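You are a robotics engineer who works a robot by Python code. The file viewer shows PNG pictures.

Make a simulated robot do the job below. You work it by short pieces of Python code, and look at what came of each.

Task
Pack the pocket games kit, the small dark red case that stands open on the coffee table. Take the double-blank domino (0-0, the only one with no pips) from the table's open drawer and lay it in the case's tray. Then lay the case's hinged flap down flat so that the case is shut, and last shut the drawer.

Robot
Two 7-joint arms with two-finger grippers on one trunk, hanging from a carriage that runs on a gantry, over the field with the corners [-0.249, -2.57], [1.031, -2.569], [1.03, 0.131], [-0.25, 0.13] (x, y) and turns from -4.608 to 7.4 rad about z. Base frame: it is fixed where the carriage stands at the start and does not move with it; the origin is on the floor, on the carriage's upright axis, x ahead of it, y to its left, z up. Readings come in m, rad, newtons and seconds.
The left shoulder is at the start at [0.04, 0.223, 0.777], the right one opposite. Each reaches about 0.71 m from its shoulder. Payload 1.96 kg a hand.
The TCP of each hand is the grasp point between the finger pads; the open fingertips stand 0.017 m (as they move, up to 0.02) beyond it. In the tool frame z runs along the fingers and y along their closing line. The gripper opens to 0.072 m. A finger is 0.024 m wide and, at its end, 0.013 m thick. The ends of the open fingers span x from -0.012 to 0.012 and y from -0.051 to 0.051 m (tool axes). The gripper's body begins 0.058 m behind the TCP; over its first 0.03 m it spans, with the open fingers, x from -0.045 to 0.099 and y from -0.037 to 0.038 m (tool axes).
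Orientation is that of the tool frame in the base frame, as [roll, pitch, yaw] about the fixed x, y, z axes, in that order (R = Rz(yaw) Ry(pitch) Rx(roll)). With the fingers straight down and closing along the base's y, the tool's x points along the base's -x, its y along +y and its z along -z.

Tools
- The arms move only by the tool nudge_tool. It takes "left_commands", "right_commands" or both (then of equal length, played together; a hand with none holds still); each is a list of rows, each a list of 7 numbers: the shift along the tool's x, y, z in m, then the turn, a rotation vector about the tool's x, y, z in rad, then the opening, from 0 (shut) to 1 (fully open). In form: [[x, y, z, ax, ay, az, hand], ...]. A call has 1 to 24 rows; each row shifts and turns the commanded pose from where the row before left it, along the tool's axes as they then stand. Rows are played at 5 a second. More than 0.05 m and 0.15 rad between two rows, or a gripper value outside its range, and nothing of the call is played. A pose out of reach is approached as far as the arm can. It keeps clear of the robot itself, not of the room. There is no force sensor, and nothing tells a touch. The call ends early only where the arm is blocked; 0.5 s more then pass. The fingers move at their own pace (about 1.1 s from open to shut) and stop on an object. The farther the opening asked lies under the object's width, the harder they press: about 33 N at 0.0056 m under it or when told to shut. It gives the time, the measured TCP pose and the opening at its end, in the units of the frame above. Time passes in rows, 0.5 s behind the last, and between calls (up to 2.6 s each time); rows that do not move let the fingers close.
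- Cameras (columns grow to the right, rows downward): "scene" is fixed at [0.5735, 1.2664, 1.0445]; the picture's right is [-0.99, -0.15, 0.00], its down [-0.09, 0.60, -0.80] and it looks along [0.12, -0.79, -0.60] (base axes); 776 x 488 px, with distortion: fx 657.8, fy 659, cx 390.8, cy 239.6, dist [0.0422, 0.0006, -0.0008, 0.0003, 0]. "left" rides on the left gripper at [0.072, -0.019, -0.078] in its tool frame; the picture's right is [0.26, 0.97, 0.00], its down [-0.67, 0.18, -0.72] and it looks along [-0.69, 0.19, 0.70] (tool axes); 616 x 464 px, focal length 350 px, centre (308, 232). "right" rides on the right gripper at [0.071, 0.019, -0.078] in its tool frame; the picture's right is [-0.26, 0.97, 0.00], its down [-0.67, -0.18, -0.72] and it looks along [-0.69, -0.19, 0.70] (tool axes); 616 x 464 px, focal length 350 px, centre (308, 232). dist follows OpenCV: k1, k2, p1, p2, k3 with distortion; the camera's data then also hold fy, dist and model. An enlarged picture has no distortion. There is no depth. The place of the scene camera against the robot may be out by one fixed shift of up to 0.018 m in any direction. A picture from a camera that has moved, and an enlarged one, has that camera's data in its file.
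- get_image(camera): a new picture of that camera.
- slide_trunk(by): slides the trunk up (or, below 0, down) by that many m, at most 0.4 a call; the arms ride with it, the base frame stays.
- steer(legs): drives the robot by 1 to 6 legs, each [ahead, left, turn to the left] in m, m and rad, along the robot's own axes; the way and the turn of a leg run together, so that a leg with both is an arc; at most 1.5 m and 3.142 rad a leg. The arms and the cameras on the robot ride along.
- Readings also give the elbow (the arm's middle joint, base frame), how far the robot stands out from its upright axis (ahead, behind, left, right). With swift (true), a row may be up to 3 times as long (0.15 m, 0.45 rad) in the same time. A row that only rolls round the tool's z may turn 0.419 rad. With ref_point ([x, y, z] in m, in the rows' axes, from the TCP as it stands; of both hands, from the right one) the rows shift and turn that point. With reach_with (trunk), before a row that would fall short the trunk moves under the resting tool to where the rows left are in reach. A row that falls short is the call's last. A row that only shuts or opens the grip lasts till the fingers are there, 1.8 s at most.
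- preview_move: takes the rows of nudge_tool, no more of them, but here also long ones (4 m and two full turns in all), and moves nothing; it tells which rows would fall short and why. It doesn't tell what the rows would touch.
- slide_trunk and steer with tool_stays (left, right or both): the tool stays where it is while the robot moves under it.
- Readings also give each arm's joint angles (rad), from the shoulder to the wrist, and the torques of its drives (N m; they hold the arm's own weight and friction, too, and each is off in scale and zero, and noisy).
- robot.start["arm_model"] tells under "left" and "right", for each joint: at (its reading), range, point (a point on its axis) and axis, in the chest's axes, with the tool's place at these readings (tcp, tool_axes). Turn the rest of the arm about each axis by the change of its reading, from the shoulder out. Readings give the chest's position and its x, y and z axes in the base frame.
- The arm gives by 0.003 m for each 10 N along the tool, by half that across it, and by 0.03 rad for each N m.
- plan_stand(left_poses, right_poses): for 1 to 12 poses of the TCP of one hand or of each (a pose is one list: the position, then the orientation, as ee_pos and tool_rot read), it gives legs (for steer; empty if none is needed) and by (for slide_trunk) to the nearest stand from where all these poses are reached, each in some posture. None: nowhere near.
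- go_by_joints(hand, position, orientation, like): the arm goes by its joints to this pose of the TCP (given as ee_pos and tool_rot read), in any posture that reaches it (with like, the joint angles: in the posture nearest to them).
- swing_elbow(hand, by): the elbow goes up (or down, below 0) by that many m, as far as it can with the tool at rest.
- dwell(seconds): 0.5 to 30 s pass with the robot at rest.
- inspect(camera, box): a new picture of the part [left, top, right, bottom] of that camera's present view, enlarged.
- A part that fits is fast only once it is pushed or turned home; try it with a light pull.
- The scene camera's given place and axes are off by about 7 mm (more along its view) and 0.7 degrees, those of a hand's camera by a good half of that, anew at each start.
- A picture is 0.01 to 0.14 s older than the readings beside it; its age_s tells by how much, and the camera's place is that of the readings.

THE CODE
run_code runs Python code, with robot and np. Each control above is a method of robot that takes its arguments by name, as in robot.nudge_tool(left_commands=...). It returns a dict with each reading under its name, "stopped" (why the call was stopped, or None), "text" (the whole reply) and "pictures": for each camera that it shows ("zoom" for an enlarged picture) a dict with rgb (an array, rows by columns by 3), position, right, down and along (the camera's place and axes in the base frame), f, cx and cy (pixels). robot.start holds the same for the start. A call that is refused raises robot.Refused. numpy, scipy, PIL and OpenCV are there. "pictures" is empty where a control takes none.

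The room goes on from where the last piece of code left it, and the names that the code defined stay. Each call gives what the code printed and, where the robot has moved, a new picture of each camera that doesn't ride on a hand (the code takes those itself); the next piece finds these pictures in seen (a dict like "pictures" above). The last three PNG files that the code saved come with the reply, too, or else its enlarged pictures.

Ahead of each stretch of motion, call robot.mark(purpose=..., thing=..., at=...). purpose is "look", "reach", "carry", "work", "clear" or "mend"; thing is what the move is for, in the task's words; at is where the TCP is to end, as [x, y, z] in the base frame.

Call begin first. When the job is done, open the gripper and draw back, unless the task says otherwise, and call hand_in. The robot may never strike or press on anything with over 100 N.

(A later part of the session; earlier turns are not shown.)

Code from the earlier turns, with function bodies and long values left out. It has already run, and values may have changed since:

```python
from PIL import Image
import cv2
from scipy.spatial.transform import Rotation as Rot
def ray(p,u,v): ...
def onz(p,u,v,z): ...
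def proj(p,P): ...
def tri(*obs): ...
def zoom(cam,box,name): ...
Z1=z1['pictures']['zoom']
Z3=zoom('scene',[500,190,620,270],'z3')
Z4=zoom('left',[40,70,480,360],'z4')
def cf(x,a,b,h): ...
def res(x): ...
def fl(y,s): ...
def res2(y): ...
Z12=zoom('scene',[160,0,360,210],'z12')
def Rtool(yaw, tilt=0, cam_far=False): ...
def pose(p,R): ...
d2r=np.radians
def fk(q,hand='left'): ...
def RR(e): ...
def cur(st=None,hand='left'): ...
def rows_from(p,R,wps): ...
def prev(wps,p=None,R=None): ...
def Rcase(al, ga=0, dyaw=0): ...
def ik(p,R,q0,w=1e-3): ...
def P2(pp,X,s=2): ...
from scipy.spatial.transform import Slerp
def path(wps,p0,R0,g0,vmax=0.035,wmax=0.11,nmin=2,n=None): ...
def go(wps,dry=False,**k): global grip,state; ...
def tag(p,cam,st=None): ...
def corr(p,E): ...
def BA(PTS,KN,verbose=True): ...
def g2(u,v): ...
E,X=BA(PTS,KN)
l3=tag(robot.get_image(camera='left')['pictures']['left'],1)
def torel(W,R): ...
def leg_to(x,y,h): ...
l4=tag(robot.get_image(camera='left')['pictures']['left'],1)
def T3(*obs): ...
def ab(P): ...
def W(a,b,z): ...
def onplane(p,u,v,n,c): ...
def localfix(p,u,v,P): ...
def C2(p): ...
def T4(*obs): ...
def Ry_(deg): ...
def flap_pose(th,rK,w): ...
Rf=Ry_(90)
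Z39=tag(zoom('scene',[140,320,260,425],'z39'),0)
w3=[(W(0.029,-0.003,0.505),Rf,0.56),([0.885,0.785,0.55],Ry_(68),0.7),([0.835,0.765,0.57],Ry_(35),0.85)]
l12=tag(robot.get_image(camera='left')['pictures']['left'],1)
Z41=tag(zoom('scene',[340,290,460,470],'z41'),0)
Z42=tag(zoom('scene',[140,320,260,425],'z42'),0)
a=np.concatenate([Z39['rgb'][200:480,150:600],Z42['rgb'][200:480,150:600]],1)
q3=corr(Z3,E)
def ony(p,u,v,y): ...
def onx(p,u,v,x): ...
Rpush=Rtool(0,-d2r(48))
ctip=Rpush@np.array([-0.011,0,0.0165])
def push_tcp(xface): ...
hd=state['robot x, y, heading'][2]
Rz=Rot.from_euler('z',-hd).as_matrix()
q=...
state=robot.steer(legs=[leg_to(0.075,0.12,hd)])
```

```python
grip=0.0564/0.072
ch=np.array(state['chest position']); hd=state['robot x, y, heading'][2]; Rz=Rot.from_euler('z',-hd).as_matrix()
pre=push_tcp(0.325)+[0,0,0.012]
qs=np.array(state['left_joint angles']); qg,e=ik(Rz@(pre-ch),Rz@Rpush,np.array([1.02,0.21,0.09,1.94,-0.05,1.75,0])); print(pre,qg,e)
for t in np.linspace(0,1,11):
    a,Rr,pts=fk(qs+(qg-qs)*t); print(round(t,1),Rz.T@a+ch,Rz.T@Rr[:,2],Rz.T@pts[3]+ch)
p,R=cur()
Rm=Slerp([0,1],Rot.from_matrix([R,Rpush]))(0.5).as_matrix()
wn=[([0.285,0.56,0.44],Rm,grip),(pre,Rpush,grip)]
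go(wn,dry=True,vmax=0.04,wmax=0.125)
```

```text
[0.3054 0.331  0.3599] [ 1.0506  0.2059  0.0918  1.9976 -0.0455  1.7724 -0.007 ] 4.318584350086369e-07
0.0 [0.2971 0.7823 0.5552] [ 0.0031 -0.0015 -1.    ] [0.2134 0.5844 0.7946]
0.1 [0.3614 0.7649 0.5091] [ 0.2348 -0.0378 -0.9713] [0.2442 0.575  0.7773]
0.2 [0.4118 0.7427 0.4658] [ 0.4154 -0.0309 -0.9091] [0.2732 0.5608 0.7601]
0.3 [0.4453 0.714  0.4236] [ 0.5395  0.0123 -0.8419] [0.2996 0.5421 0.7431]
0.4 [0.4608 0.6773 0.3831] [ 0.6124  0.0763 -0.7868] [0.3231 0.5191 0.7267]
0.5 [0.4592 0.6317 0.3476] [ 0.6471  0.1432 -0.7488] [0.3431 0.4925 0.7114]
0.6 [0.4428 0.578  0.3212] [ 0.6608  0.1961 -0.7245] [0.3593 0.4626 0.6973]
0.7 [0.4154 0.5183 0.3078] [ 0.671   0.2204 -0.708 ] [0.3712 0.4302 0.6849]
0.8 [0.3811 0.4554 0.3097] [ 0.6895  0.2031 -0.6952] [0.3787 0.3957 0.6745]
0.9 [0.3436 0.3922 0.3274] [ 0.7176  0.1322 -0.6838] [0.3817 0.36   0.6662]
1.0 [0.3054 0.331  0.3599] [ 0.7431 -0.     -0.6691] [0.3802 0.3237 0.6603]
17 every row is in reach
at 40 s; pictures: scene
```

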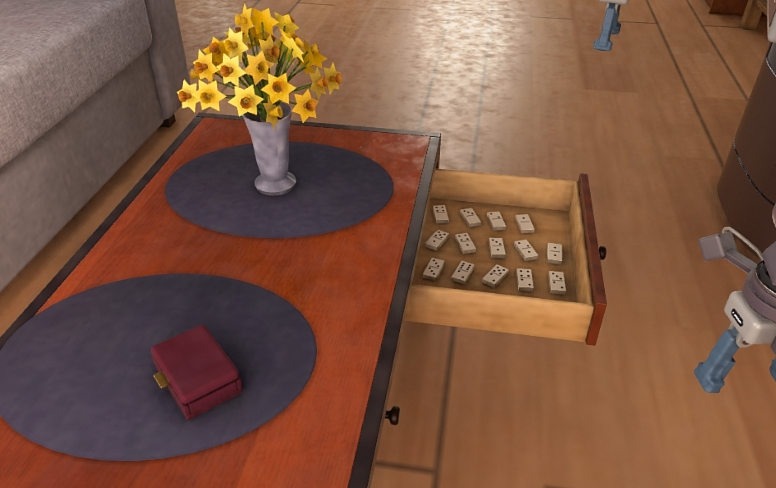

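```python
pts=path(wn,*cur(),grip,vmax=0.04,wmax=0.125)
txt=prev(pts+[(push_tcp(0.37),Rpush,grip),(push_tcp(0.52),Rpush,grip),(push_tcp(0.678),Rpush,grip)]); print(txt)
if 'every row' in txt:
    robot.mark(purpose='reach',thing='drawer',at=list(map(float,push_tcp(0.374))))
    go(wn,vmax=0.04,wmax=0.125); S14=state
    print(state['text'])
    l13=tag(robot.get_image(camera='left')['pictures']['left'],1); Image.fromarray(l13['rgb']).save('l13.png')
    Z43=tag(zoom('scene',[560,160,760,350],'z43'),0)
```

```text
every row is in reach
17 rows; stopped None pos [0.304  0.3286 0.3603] err [-0.0014 -0.0024  0.0004] [ 0.0611 -0.0138  0.1591] w 0.0564 chest [0.0707, 0.1218, 0.8189] q [2.571, 2.421, -1.0, 1.881, -1.124, 0.407, -2.557]
time_s: 45.5
left_ee_pos: [0.304, 0.3286, 0.3603]
left_tool_rot: [3.14, 0.838, -3.14]
left_gripper_width: 0.0564
left_joint angles: [2.571, 2.421, -1.0, 1.881, -1.124, 0.407, -2.557]
left_joint torques: [-0.79, -2.83, 0.83, 4.4, -0.64, -0.67, -0.08]
left_elbow: [0.1068, 0.4996, 0.6319]
right_ee_pos: [0.3797, 0.0856, 0.6359]
right_tool_rot: [3.141, -0.001, 2.884]
right_gripper_width: 0.072
right_joint angles: [2.19, -0.168, 1.148, 1.709, 0.956, -0.534, 0.342]
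right_joint torques: [7.49, 4.43, 5.0, -3.47, 0.03, 0.01, -0.03]
right_elbow: [0.2774, -0.0914, 0.9559]
left joints allow a turn about the tool's z of: [0.524, -5.585]
trunk travel left (down, up): [-0.142, 0.698]
robot x, y, heading: [0.0692, 0.1209, -0.256]
stands out: [0.354, 0.126, 0.449, 0.281]
chest position: [0.0707, 0.1218, 0.8189]
chest axes: [[0.9674, -0.2531, 0.0], [0.2531, 0.9674, 0.0], [0.0, 0.0, 1.0]]
at 45 s; pictures: scene, l13.png, z43.png
```

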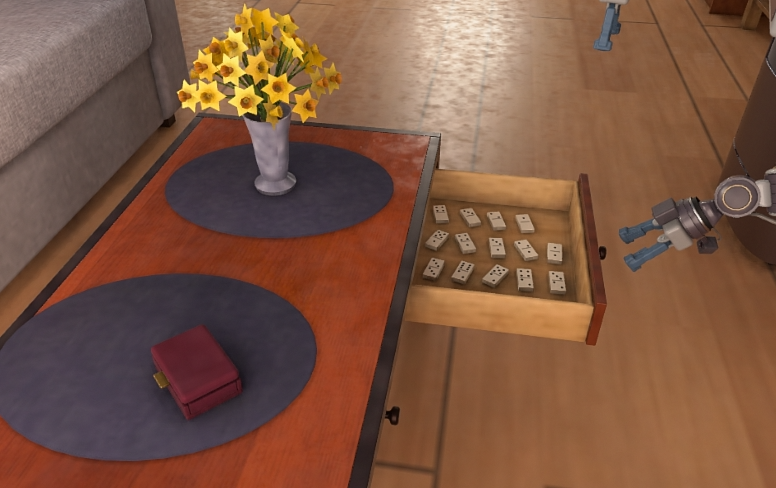

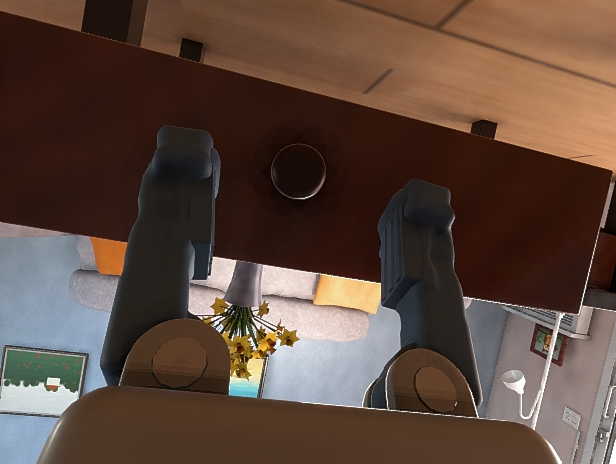

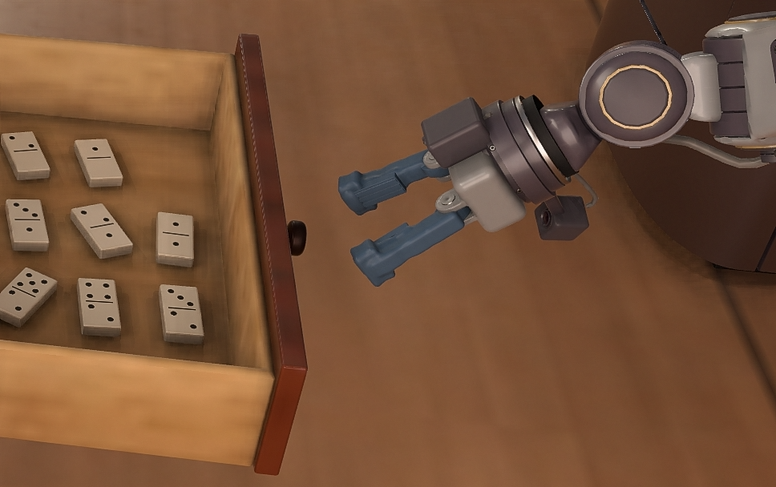

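```python
xs=[0.341,0.358,0.369,0.378,0.391]+list(np.linspace(0.411,0.631,11))+[0.647,0.657,0.663]
zs=[0.007,0.002]+[0]*(len(xs)-2)
pts=[(push_tcp(x)+[0,0,dz],Rpush,grip) for x,dz in zip(xs,zs)]
rows=rows_from(*cur(),pts)
txt=robot.preview_move(left_commands=rows)['text']; print(len(rows),txt)
if 'every row' in txt:
    robot.mark(purpose='work',thing='drawer',at=list(map(float,push_tcp(0.673))))
    state=robot.nudge_tool(left_commands=rows); S15=state; print(state['text']); print(cur()[0]+ctip)
    l14=tag(robot.get_image(camera='left')['pictures']['left'],1); Image.fromarray(l14['rgb']).save('l14.png')
    Z44=tag(zoom('scene',[370,160,520,300],'z44'),0)
```

```text
19 left hand would fall short: row 12, 13, 14, 15, 16, 17, 18, 19 (row 12: joint 1, 2 at its end (1 is at the shoulder); short by 0.008 m and 0.0 rad; another posture of the arm reaches the last pose; with reach_with the robot looks for a place from which the rows are in reach)
at 45 s; pictures: scene
```

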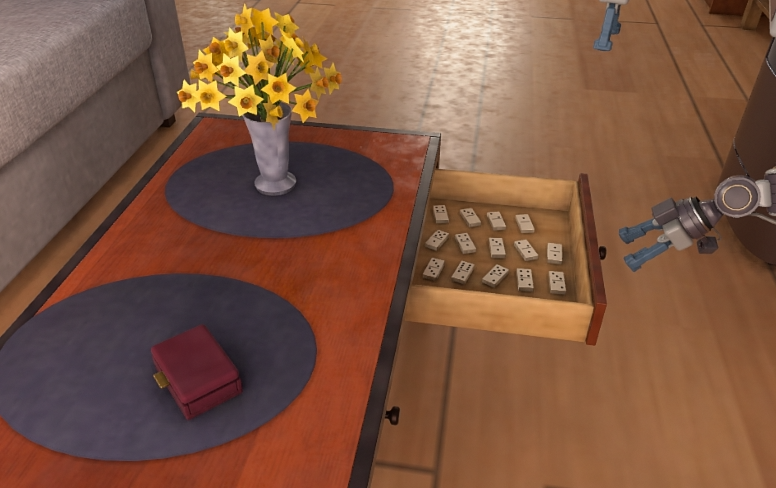

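```python
p,R=cur()
for d in (0.17,0.19,0.21):
    back=[(p-[d*t,0,0],R,grip) for t in np.linspace(0.1,1,6)]
    fw=[(push_tcp(x-d),Rpush,grip) for x in np.linspace(0.36,0.68,17)]
    print(d,prev(back+fw))
```

```text
0.17 left hand would fall short: row 6 (row 6: joint 2, 5 at its end (1 is at the shoulder); short by 0.021 m and 0.0 rad; another posture of the arm reaches the last pose; with reach_with the robot looks for a place from which the rows are in reach)
0.19 left hand would fall short: row 5, 6 (row 5: joint 2, 5 at its end (1 is at the shoulder); short by 0.008 m and 0.0 rad; another posture of the arm reaches the last pose; with reach_with the robot looks for a place from which the rows are in reach)
0.21 left hand would fall short: row 5, 6 (row 5: joint 2, 5 at its end (1 is at the shoulder); short by 0.025 m and 0.0 rad; another posture of the arm reaches the last pose; with reach_with the robot looks for a place from which the rows are in reach)
at 45 s; pictures: scene
```

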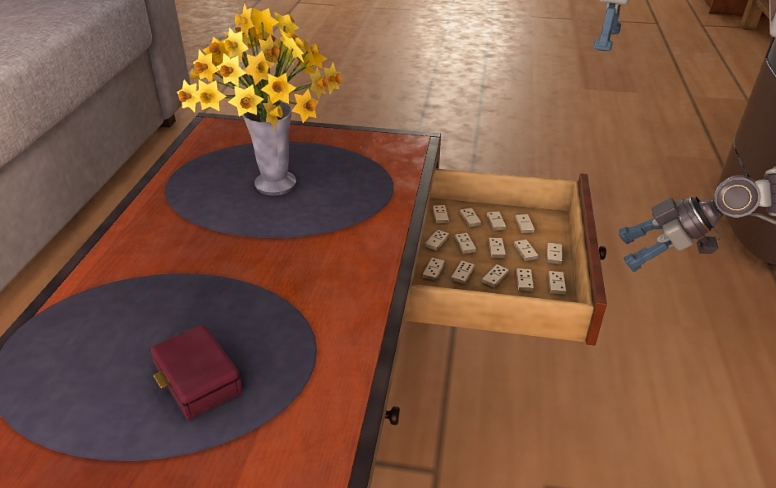

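```python
xs=[0.341,0.358,0.369,0.378,0.391,0.410,0.430,0.450,0.467,0.479,0.485]
zs=[0.007,0.002]+[0]*(len(xs)-2)
pts=[(push_tcp(x)+[0,0,dz],Rpush,grip) for x,dz in zip(xs,zs)]
rows=rows_from(*cur(),pts)
txt=robot.preview_move(left_commands=rows)['text']; print(len(rows),txt)
if 'every row' in txt:
    robot.mark(purpose='work',thing='drawer',at=list(map(float,push_tcp(0.673))))
    state=robot.nudge_tool(left_commands=rows); S15=state; print(state['text']); print(cur()[0]+ctip)
    Z44=tag(zoom('scene',[410,160,620,350],'z44'),0)
```

```text
11 every row is in reach
time_s: 48.1
left_ee_pos: [0.4656, 0.3315, 0.3475]
left_tool_rot: [-3.141, 0.835, -3.141]
left_gripper_width: 0.0564
left_joint angles: [2.934, 2.391, -0.777, 1.67, -0.567, 0.609, -2.267]
left_joint torques: [5.5, -4.46, 4.84, 3.99, -1.15, -0.68, -0.02]
left_elbow: [0.1864, 0.4908, 0.6145]
right_ee_pos: [0.3792, 0.0854, 0.6359]
right_tool_rot: [3.141, -0.001, 2.884]
right_gripper_width: 0.072
right_joint angles: [2.192, -0.166, 1.15, 1.709, 0.956, -0.536, 0.342]
right_joint torques: [7.76, 4.14, 4.95, -3.6, 0.06, -0.03, -0.02]
right_elbow: [0.2774, -0.0914, 0.9559]
left joints allow a turn about the tool's z of: [0.698, -5.411]
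trunk travel left (down, up): [-0.142, 0.698]
robot x, y, heading: [0.0692, 0.1209, -0.256]
stands out: [0.36, 0.094, 0.461, 0.282]
chest position: [0.0707, 0.1214, 0.8166]
chest axes: [[0.9674, -0.2531, -0.0003], [0.2531, 0.9674, -0.0002], [0.0003, 0.0001, 1.0]]
[0.4852 0.3315 0.3446]
at 48 s; pictures: scene, z44.png
```

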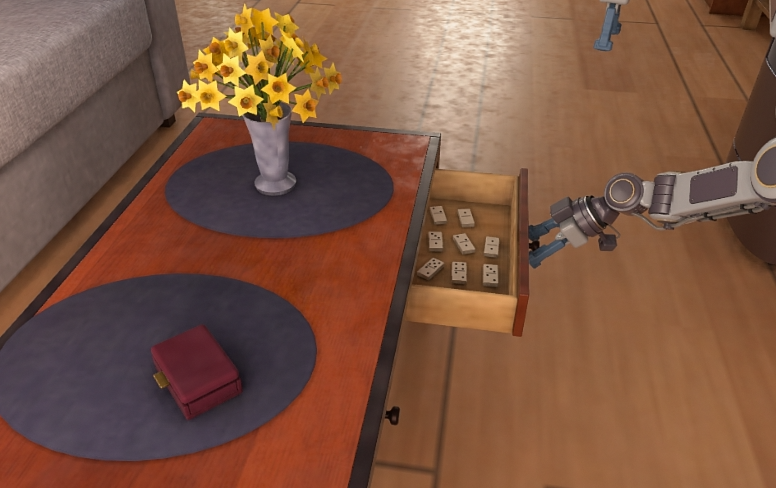

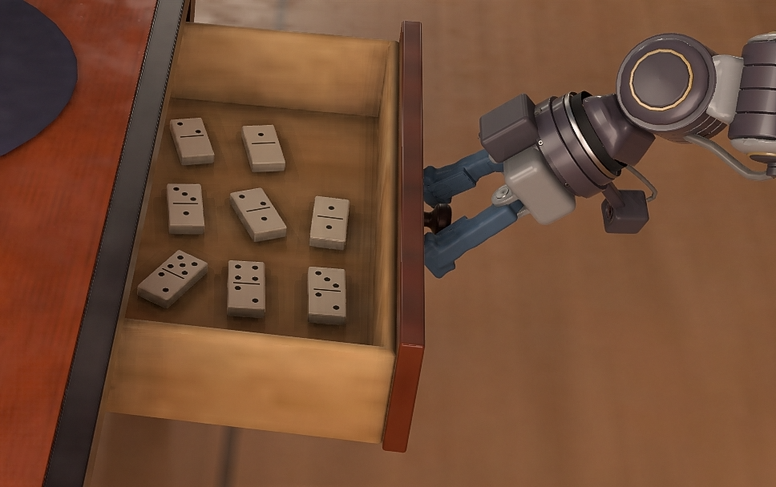

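```python
print('panel outer top', [onz(corr(Z44,E),u,v,0.3841) for u,v in ((422,23),(424,346))], 'knob face',onz(corr(Z44,E),451,217,0.342))
robot.mark(purpose='work',thing='drawer',at=list(map(float,push_tcp(0.673))))
state=robot.steer(legs=[leg_to(0.275,0.12,state['robot x, y, heading'][2])],tool_stays='left'); print(state['text']); print(cur()[0]+ctip)
xs=[0.494,0.510]+list(np.linspace(0.530,0.630,6))+[0.646,0.657,0.663]
pts=[(push_tcp(x),Rpush,grip) for x in xs]
print(prev(pts+[(push_tcp(0.68),Rpush,grip),(push_tcp(0.6)+[0,0,0.03],Rpush,grip)]))
```

```text
panel outer top [array([0.4848, 0.1451, 0.3841]), array([0.4853, 0.5115, 0.3841])] knob face [0.4609 0.3279 0.342 ]
time_s: 54.8
left_ee_pos: [0.4694, 0.3303, 0.3475]
left_tool_rot: [-3.141, 0.838, -3.141]
left_gripper_width: 0.0564
left_joint angles: [2.47, 2.487, -0.997, 1.798, -1.148, 0.274, -2.539]
left_joint torques: [-3.08, -2.1, 0.32, 3.7, -0.83, -0.77, -0.03]
left_elbow: [0.2888, 0.493, 0.6339]
right_ee_pos: [0.5882, 0.0819, 0.6365]
right_tool_rot: [3.141, -0.001, 2.884]
right_gripper_width: 0.072
right_joint angles: [2.19, -0.168, 1.148, 1.709, 0.956, -0.536, 0.342]
right_joint torques: [7.61, 4.13, 4.91, -3.19, 0.02, 0.04, -0.03]
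right_elbow: [0.4854, -0.0928, 0.957]
trunk travel left (down, up): [-0.141, 0.699]
robot x, y, heading: [0.2817, 0.1231, -0.257]
stands out: [0.354, 0.152, 0.435, 0.282]
chest position: [0.2803, 0.12, 0.8191]
chest axes: [[0.9674, -0.2532, -0.0002], [0.2532, 0.9674, -0.0001], [0.0002, 0.0001, 1.0]]
[0.489  0.3303 0.3446]
every row is in reach
at 55 s; pictures: scene
```

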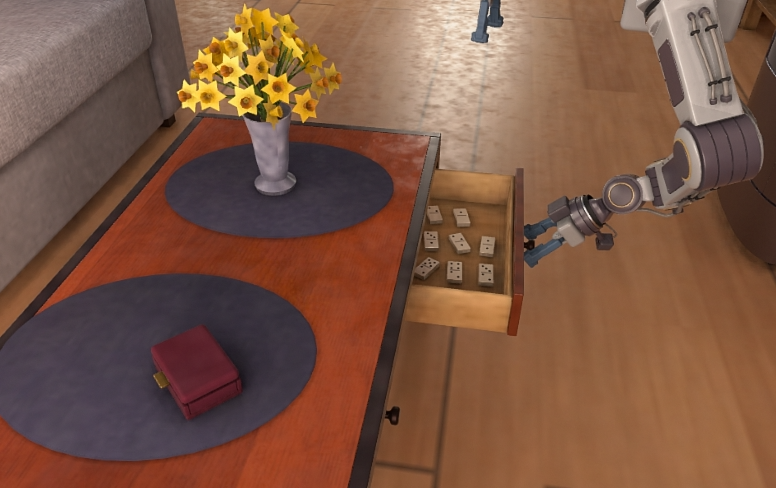

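```python
xs=[0.498,0.513]+list(np.linspace(0.532,0.630,6))+[0.646,0.657,0.663]
pts=[(push_tcp(x),Rpush,grip) for x in xs]
state=robot.nudge_tool(left_commands=rows_from(*cur(),pts)); S16=state; print(state['text']); print(cur()[0]+ctip)
l14=tag(robot.get_image(camera='left')['pictures']['left'],1); Image.fromarray(l14['rgb']).save('l14.png')
Z45=tag(zoom('scene',[380,170,500,290],'z45'),0)
```

```text
time_s: 57.5
left_ee_pos: [0.6442, 0.3308, 0.3485]
left_tool_rot: [-3.141, 0.838, -3.141]
left_gripper_width: 0.0564
left_joint angles: [2.876, 2.367, -0.846, 1.724, -0.695, 0.597, -2.299]
left_joint torques: [4.55, -3.69, 4.0, 3.93, -1.04, -0.79, -0.04]
left_elbow: [0.3853, 0.4956, 0.6206]
right_ee_pos: [0.588, 0.0822, 0.6365]
right_tool_rot: [3.141, -0.001, 2.884]
right_gripper_width: 0.072
right_joint angles: [2.19, -0.168, 1.148, 1.709, 0.956, -0.534, 0.342]
right_joint torques: [7.4, 4.12, 5.04, -3.69, 0.03, 0.03, -0.07]
right_elbow: [0.4862, -0.0941, 0.9572]
left joints allow a turn about the tool's z of: [0.698, -5.411]
trunk travel left (down, up): [-0.141, 0.699]
robot x, y, heading: [0.2817, 0.1231, -0.257]
stands out: [0.353, 0.094, 0.465, 0.281]
chest position: [0.279, 0.1204, 0.8194]
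chest axes: [[0.9674, -0.2532, -0.0004], [0.2532, 0.9674, -0.0001], [0.0004, 0.0, 1.0]]
[0.6638 0.3308 0.3456]
at 58 s; pictures: scene, l14.png, z45.png
```

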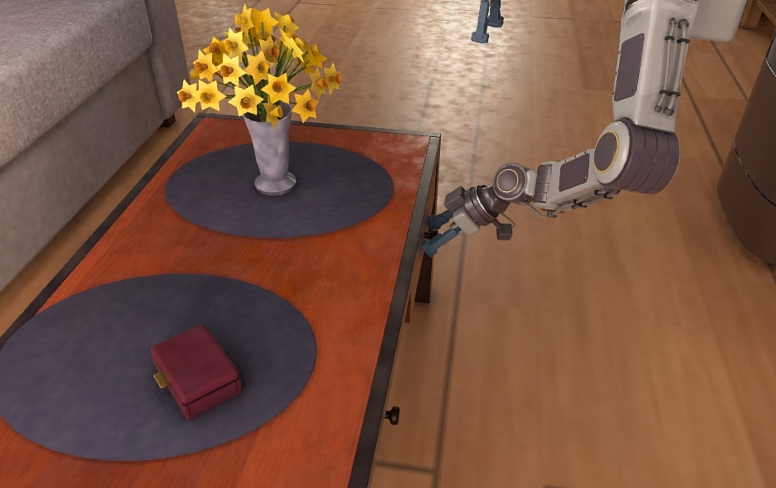

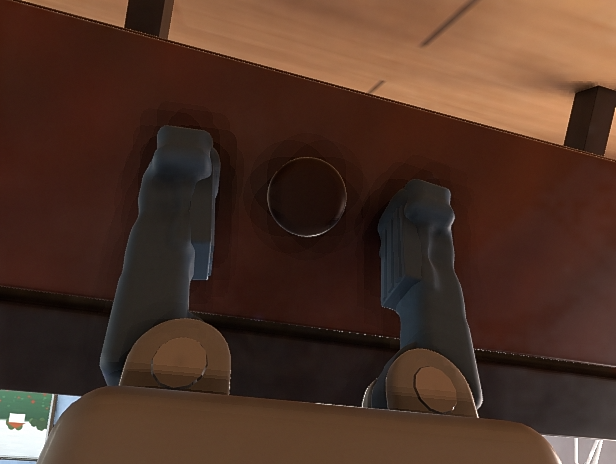

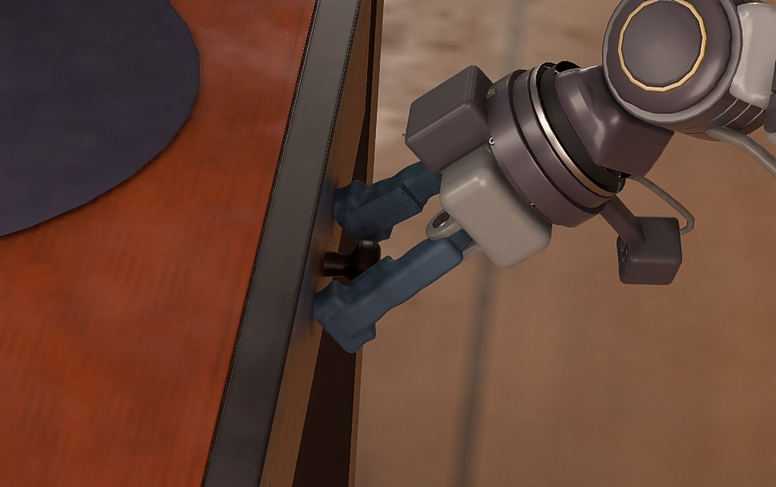

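```python
k=onz(corr(Z45,E),381,260,0.342); rem=0.6474-k[0]; print('knob face',k,'remaining',rem)
d=float(np.clip(rem,0.004,0.012))+0.001
p,R=cur()
pts=[(p+[d*t,0,0],R,grip) for t in (0.45,0.8,1.0)]
state=robot.nudge_tool(left_commands=rows_from(p,R,pts)); S17=state
print(d,cur()[0]-p,state['left_joint torques'],state['stopped'],state['left_tool_rot'])
Z46=tag(zoom('scene',[380,170,500,290],'z46'),0)
```

```text
knob face [0.6381 0.3254 0.342 ] remaining 0.009281409881646052
0.010281409881646053 [ 0.0078  0.0003 -0.0004] [4.9, -4.99, 4.62, 3.51, -1.13, -0.67, 0.01] None [3.14, 0.836, -3.141]
at 59 s; pictures: scene, z46.png
```

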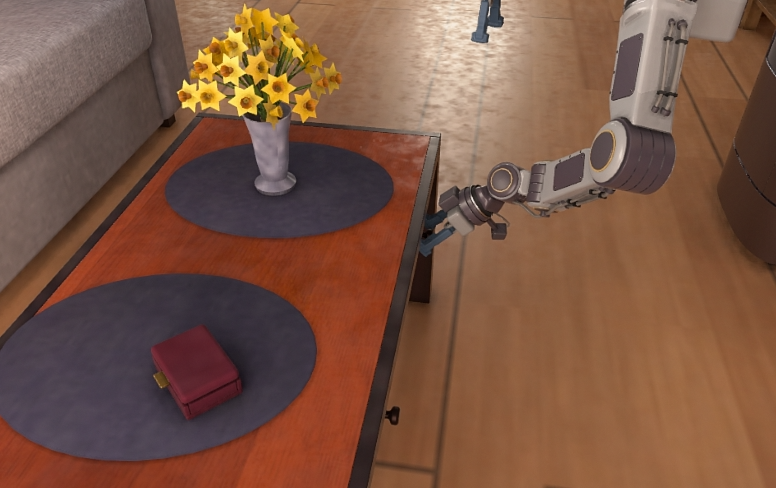

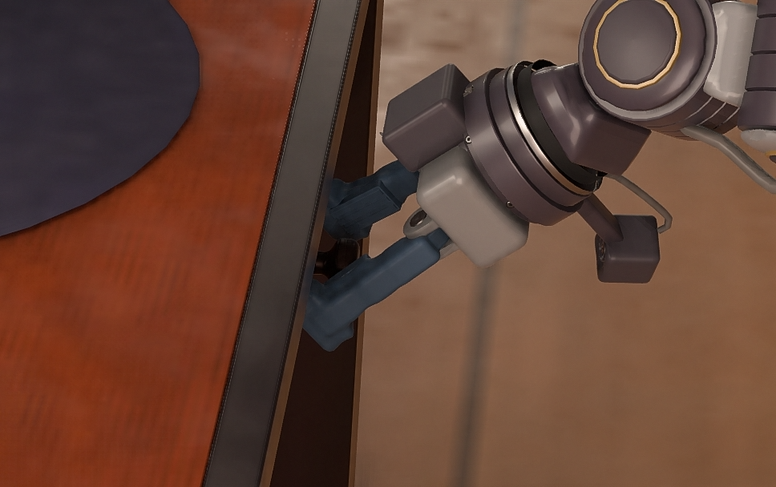

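```python
print(onz(corr(Z46,E),359,258,0.342))
p,R=cur()
state=robot.nudge_tool(left_commands=rows_from(p,R,[(p+[0.003,0,0],R,grip)])); S18=state
print(cur()[0]-p,state['left_joint torques'],state['stopped'],state['left_tool_rot'])
Z47=tag(zoom('scene',[380,170,500,290],'z47'),0)
a=np.concatenate([Z46['rgb'][150:370,270:470],Z47['rgb'][150:370,270:470]],1).astype(float); a=(255*(a/255)**0.6).astype(np.uint8)
Image.fromarray(a).resize((1600,880),Image.LANCZOS).save('cmp.png')
```

```text
[0.6478 0.3255 0.342 ]
[ 0.      0.0001 -0.0001] [5.72, -4.99, 5.2, 3.36, -1.28, -0.6, -0.02] None [3.14, 0.836, 3.141]
at 59 s; pictures: scene, z47.png, cmp.png
```

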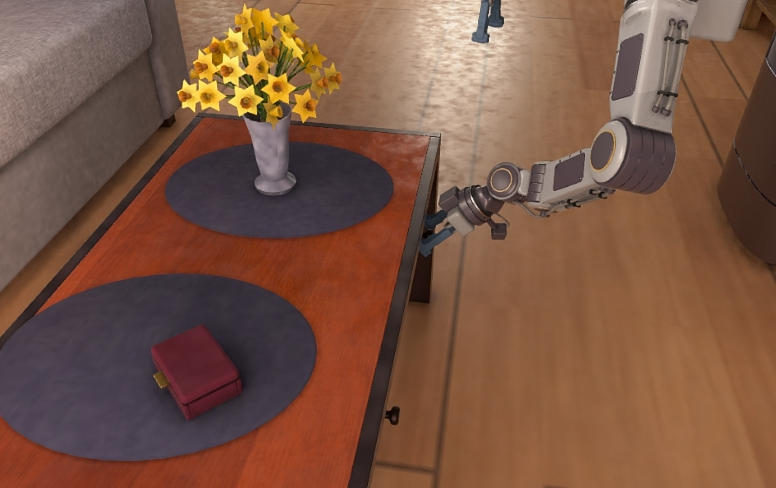

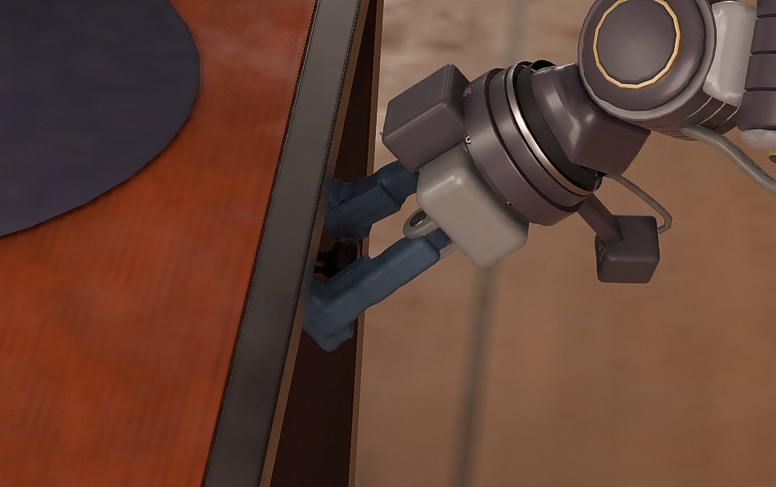

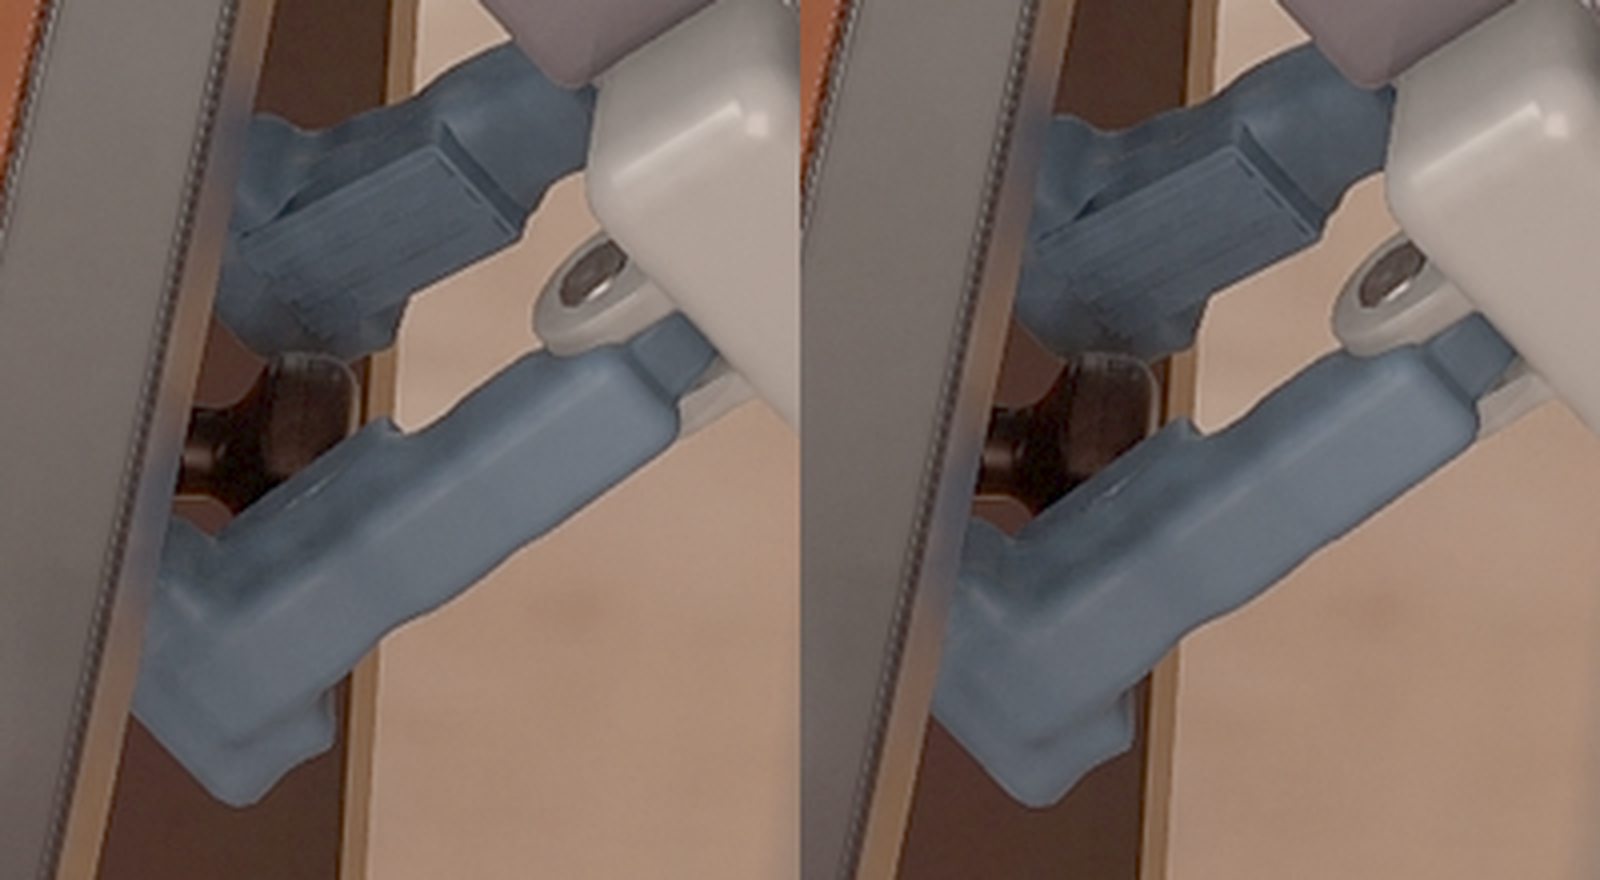

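```python
p,R=cur()
wb_=[(p+[-0.04,0,0.003],R,0.85),(p+[-0.14,0,0.05],R,1.0)]
go(wb_,dry=True,vmax=0.03)
robot.mark(purpose='clear',thing='drawer',at=list(map(float,wb_[-1][0])))
go(wb_,vmax=0.03)
l15=tag(robot.get_image(camera='left')['pictures']['left'],1); Image.fromarray(l15['rgb']).save('l15.png')
Z48=tag(zoom('scene',[330,190,500,450],'z48'),0)
Z49=tag(zoom('scene',[140,320,260,425],'z49'),0)
Z50=robot.inspect(camera='scene',box=[380,170,500,290])['pictures']['zoom']
g=lambda z:cv2.cvtColor(z,cv2.COLOR_RGB2GRAY).astype(np.float32)
print('case shift px',cv2.phaseCorrelate(g(Z42['rgb'][60:480,140:620]),g(Z49['rgb'][60:480,140:620])))
Zv=robot.inspect(camera='scene',box=[160,0,360,210])['pictures']['zoom']
print('vase shift px',cv2.phaseCorrelate(g(Z12['rgb']),g(Zv['rgb'])))
```

```text
7 every row is in reach
7 rows; stopped None pos [0.5174 0.333  0.3971] err [ 0.0054  0.0018 -0.0009] [-0.1987 -0.115   0.0765] w 0.0716 chest [0.2792, 0.1211, 0.8187] q [2.527, 2.335, -0.998, 2.066, -1.197, 0.452, -2.648]
case shift px ((-0.018802661932681985, -0.01564563520011575), 0.9435525314307507)
vase shift px ((0.001570403386324415, -0.0016867932125137486), 0.9885832718658447)
at 61 s; pictures: scene, l15.png, z48.png, z49.png
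```

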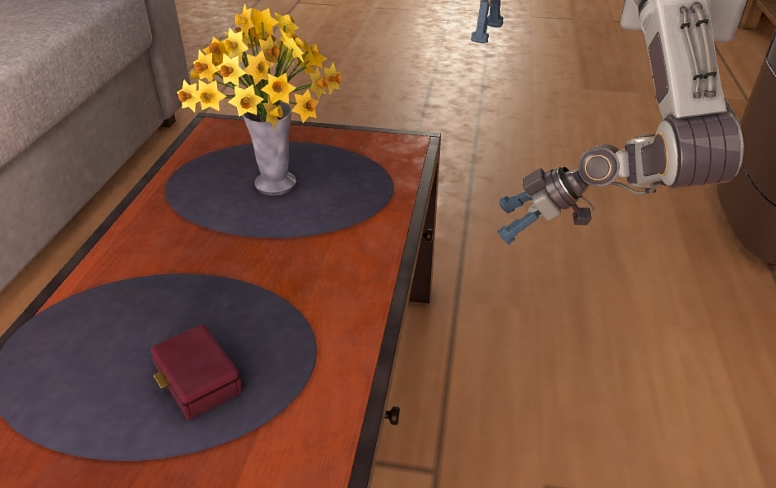

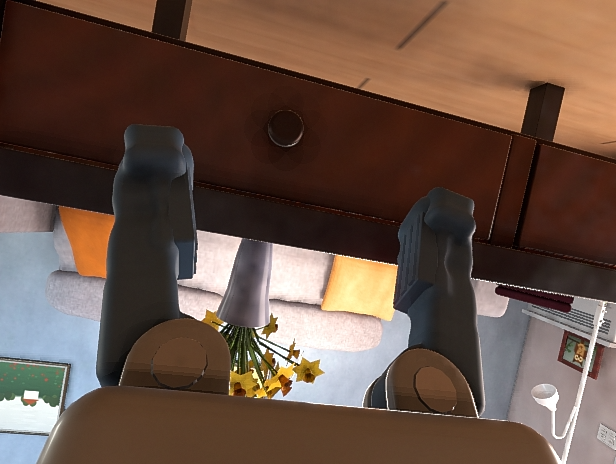

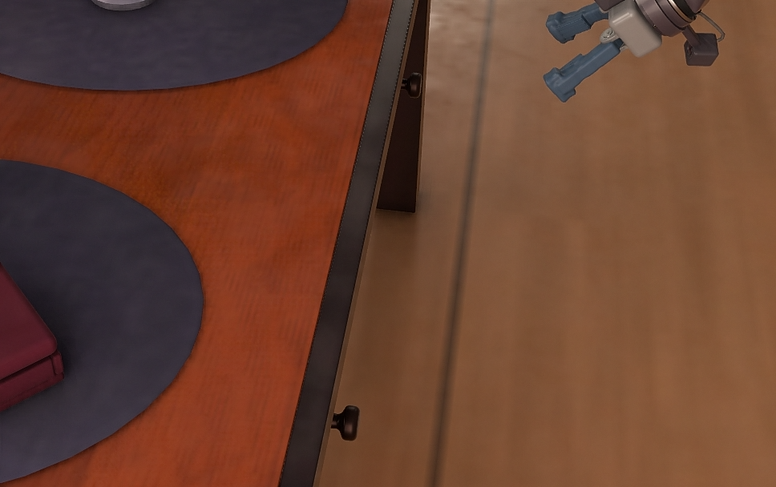

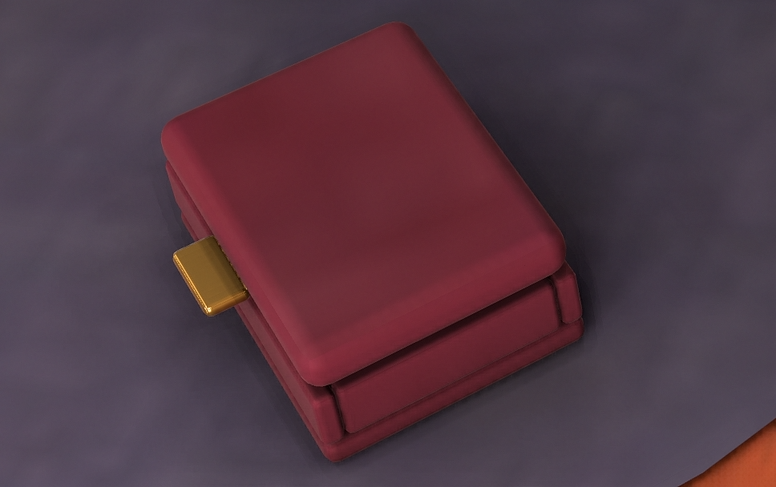

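```python
tag(Z50,0)
a=np.concatenate([Z47['rgb'][150:370,270:470],Z50['rgb'][150:370,270:470]],1).astype(float); a=(255*(a/255)**0.6).astype(np.uint8)
Image.fromarray(a).resize((1200,660),Image.LANCZOS).save('cmp.png')
Z51=robot.inspect(camera='left',box=[440,100,616,280])['pictures']['zoom']
Image.fromarray((255*(Z51['rgb']/255)**0.55).astype(np.uint8)).save('z51.png')
```

```text
at 61 s; pictures: cmp.png, z51.png
```

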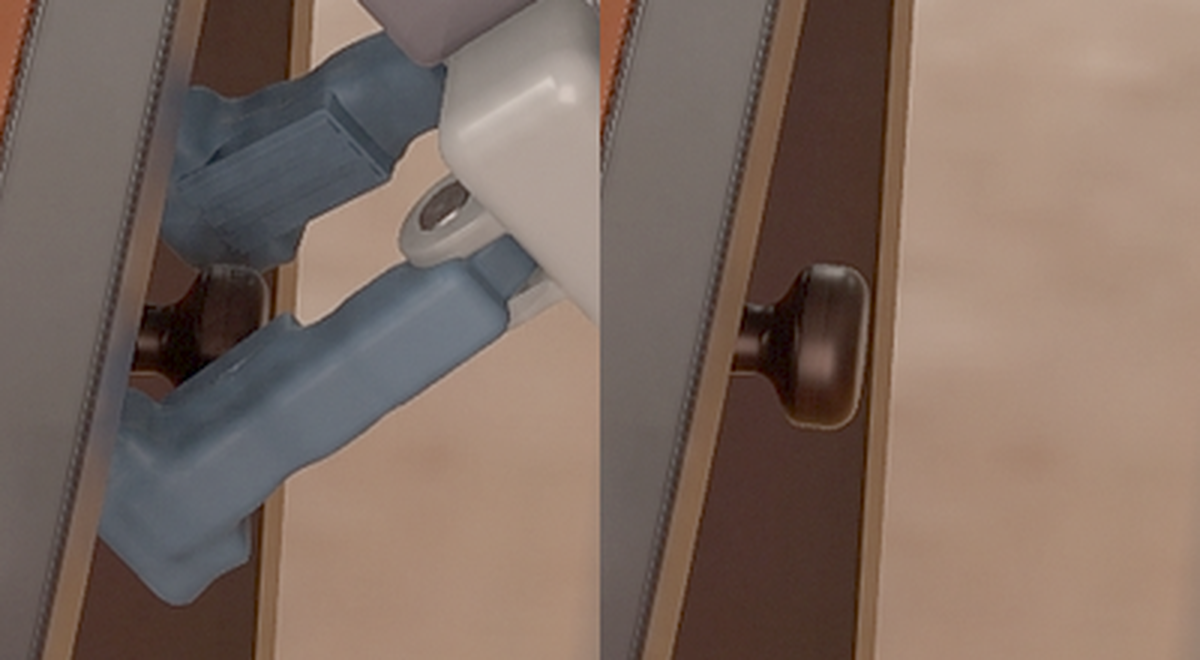

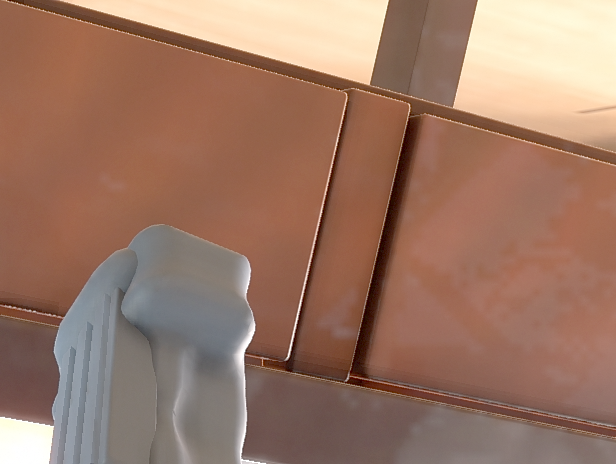

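Request:
hand_in()

```text
Handed in.
```

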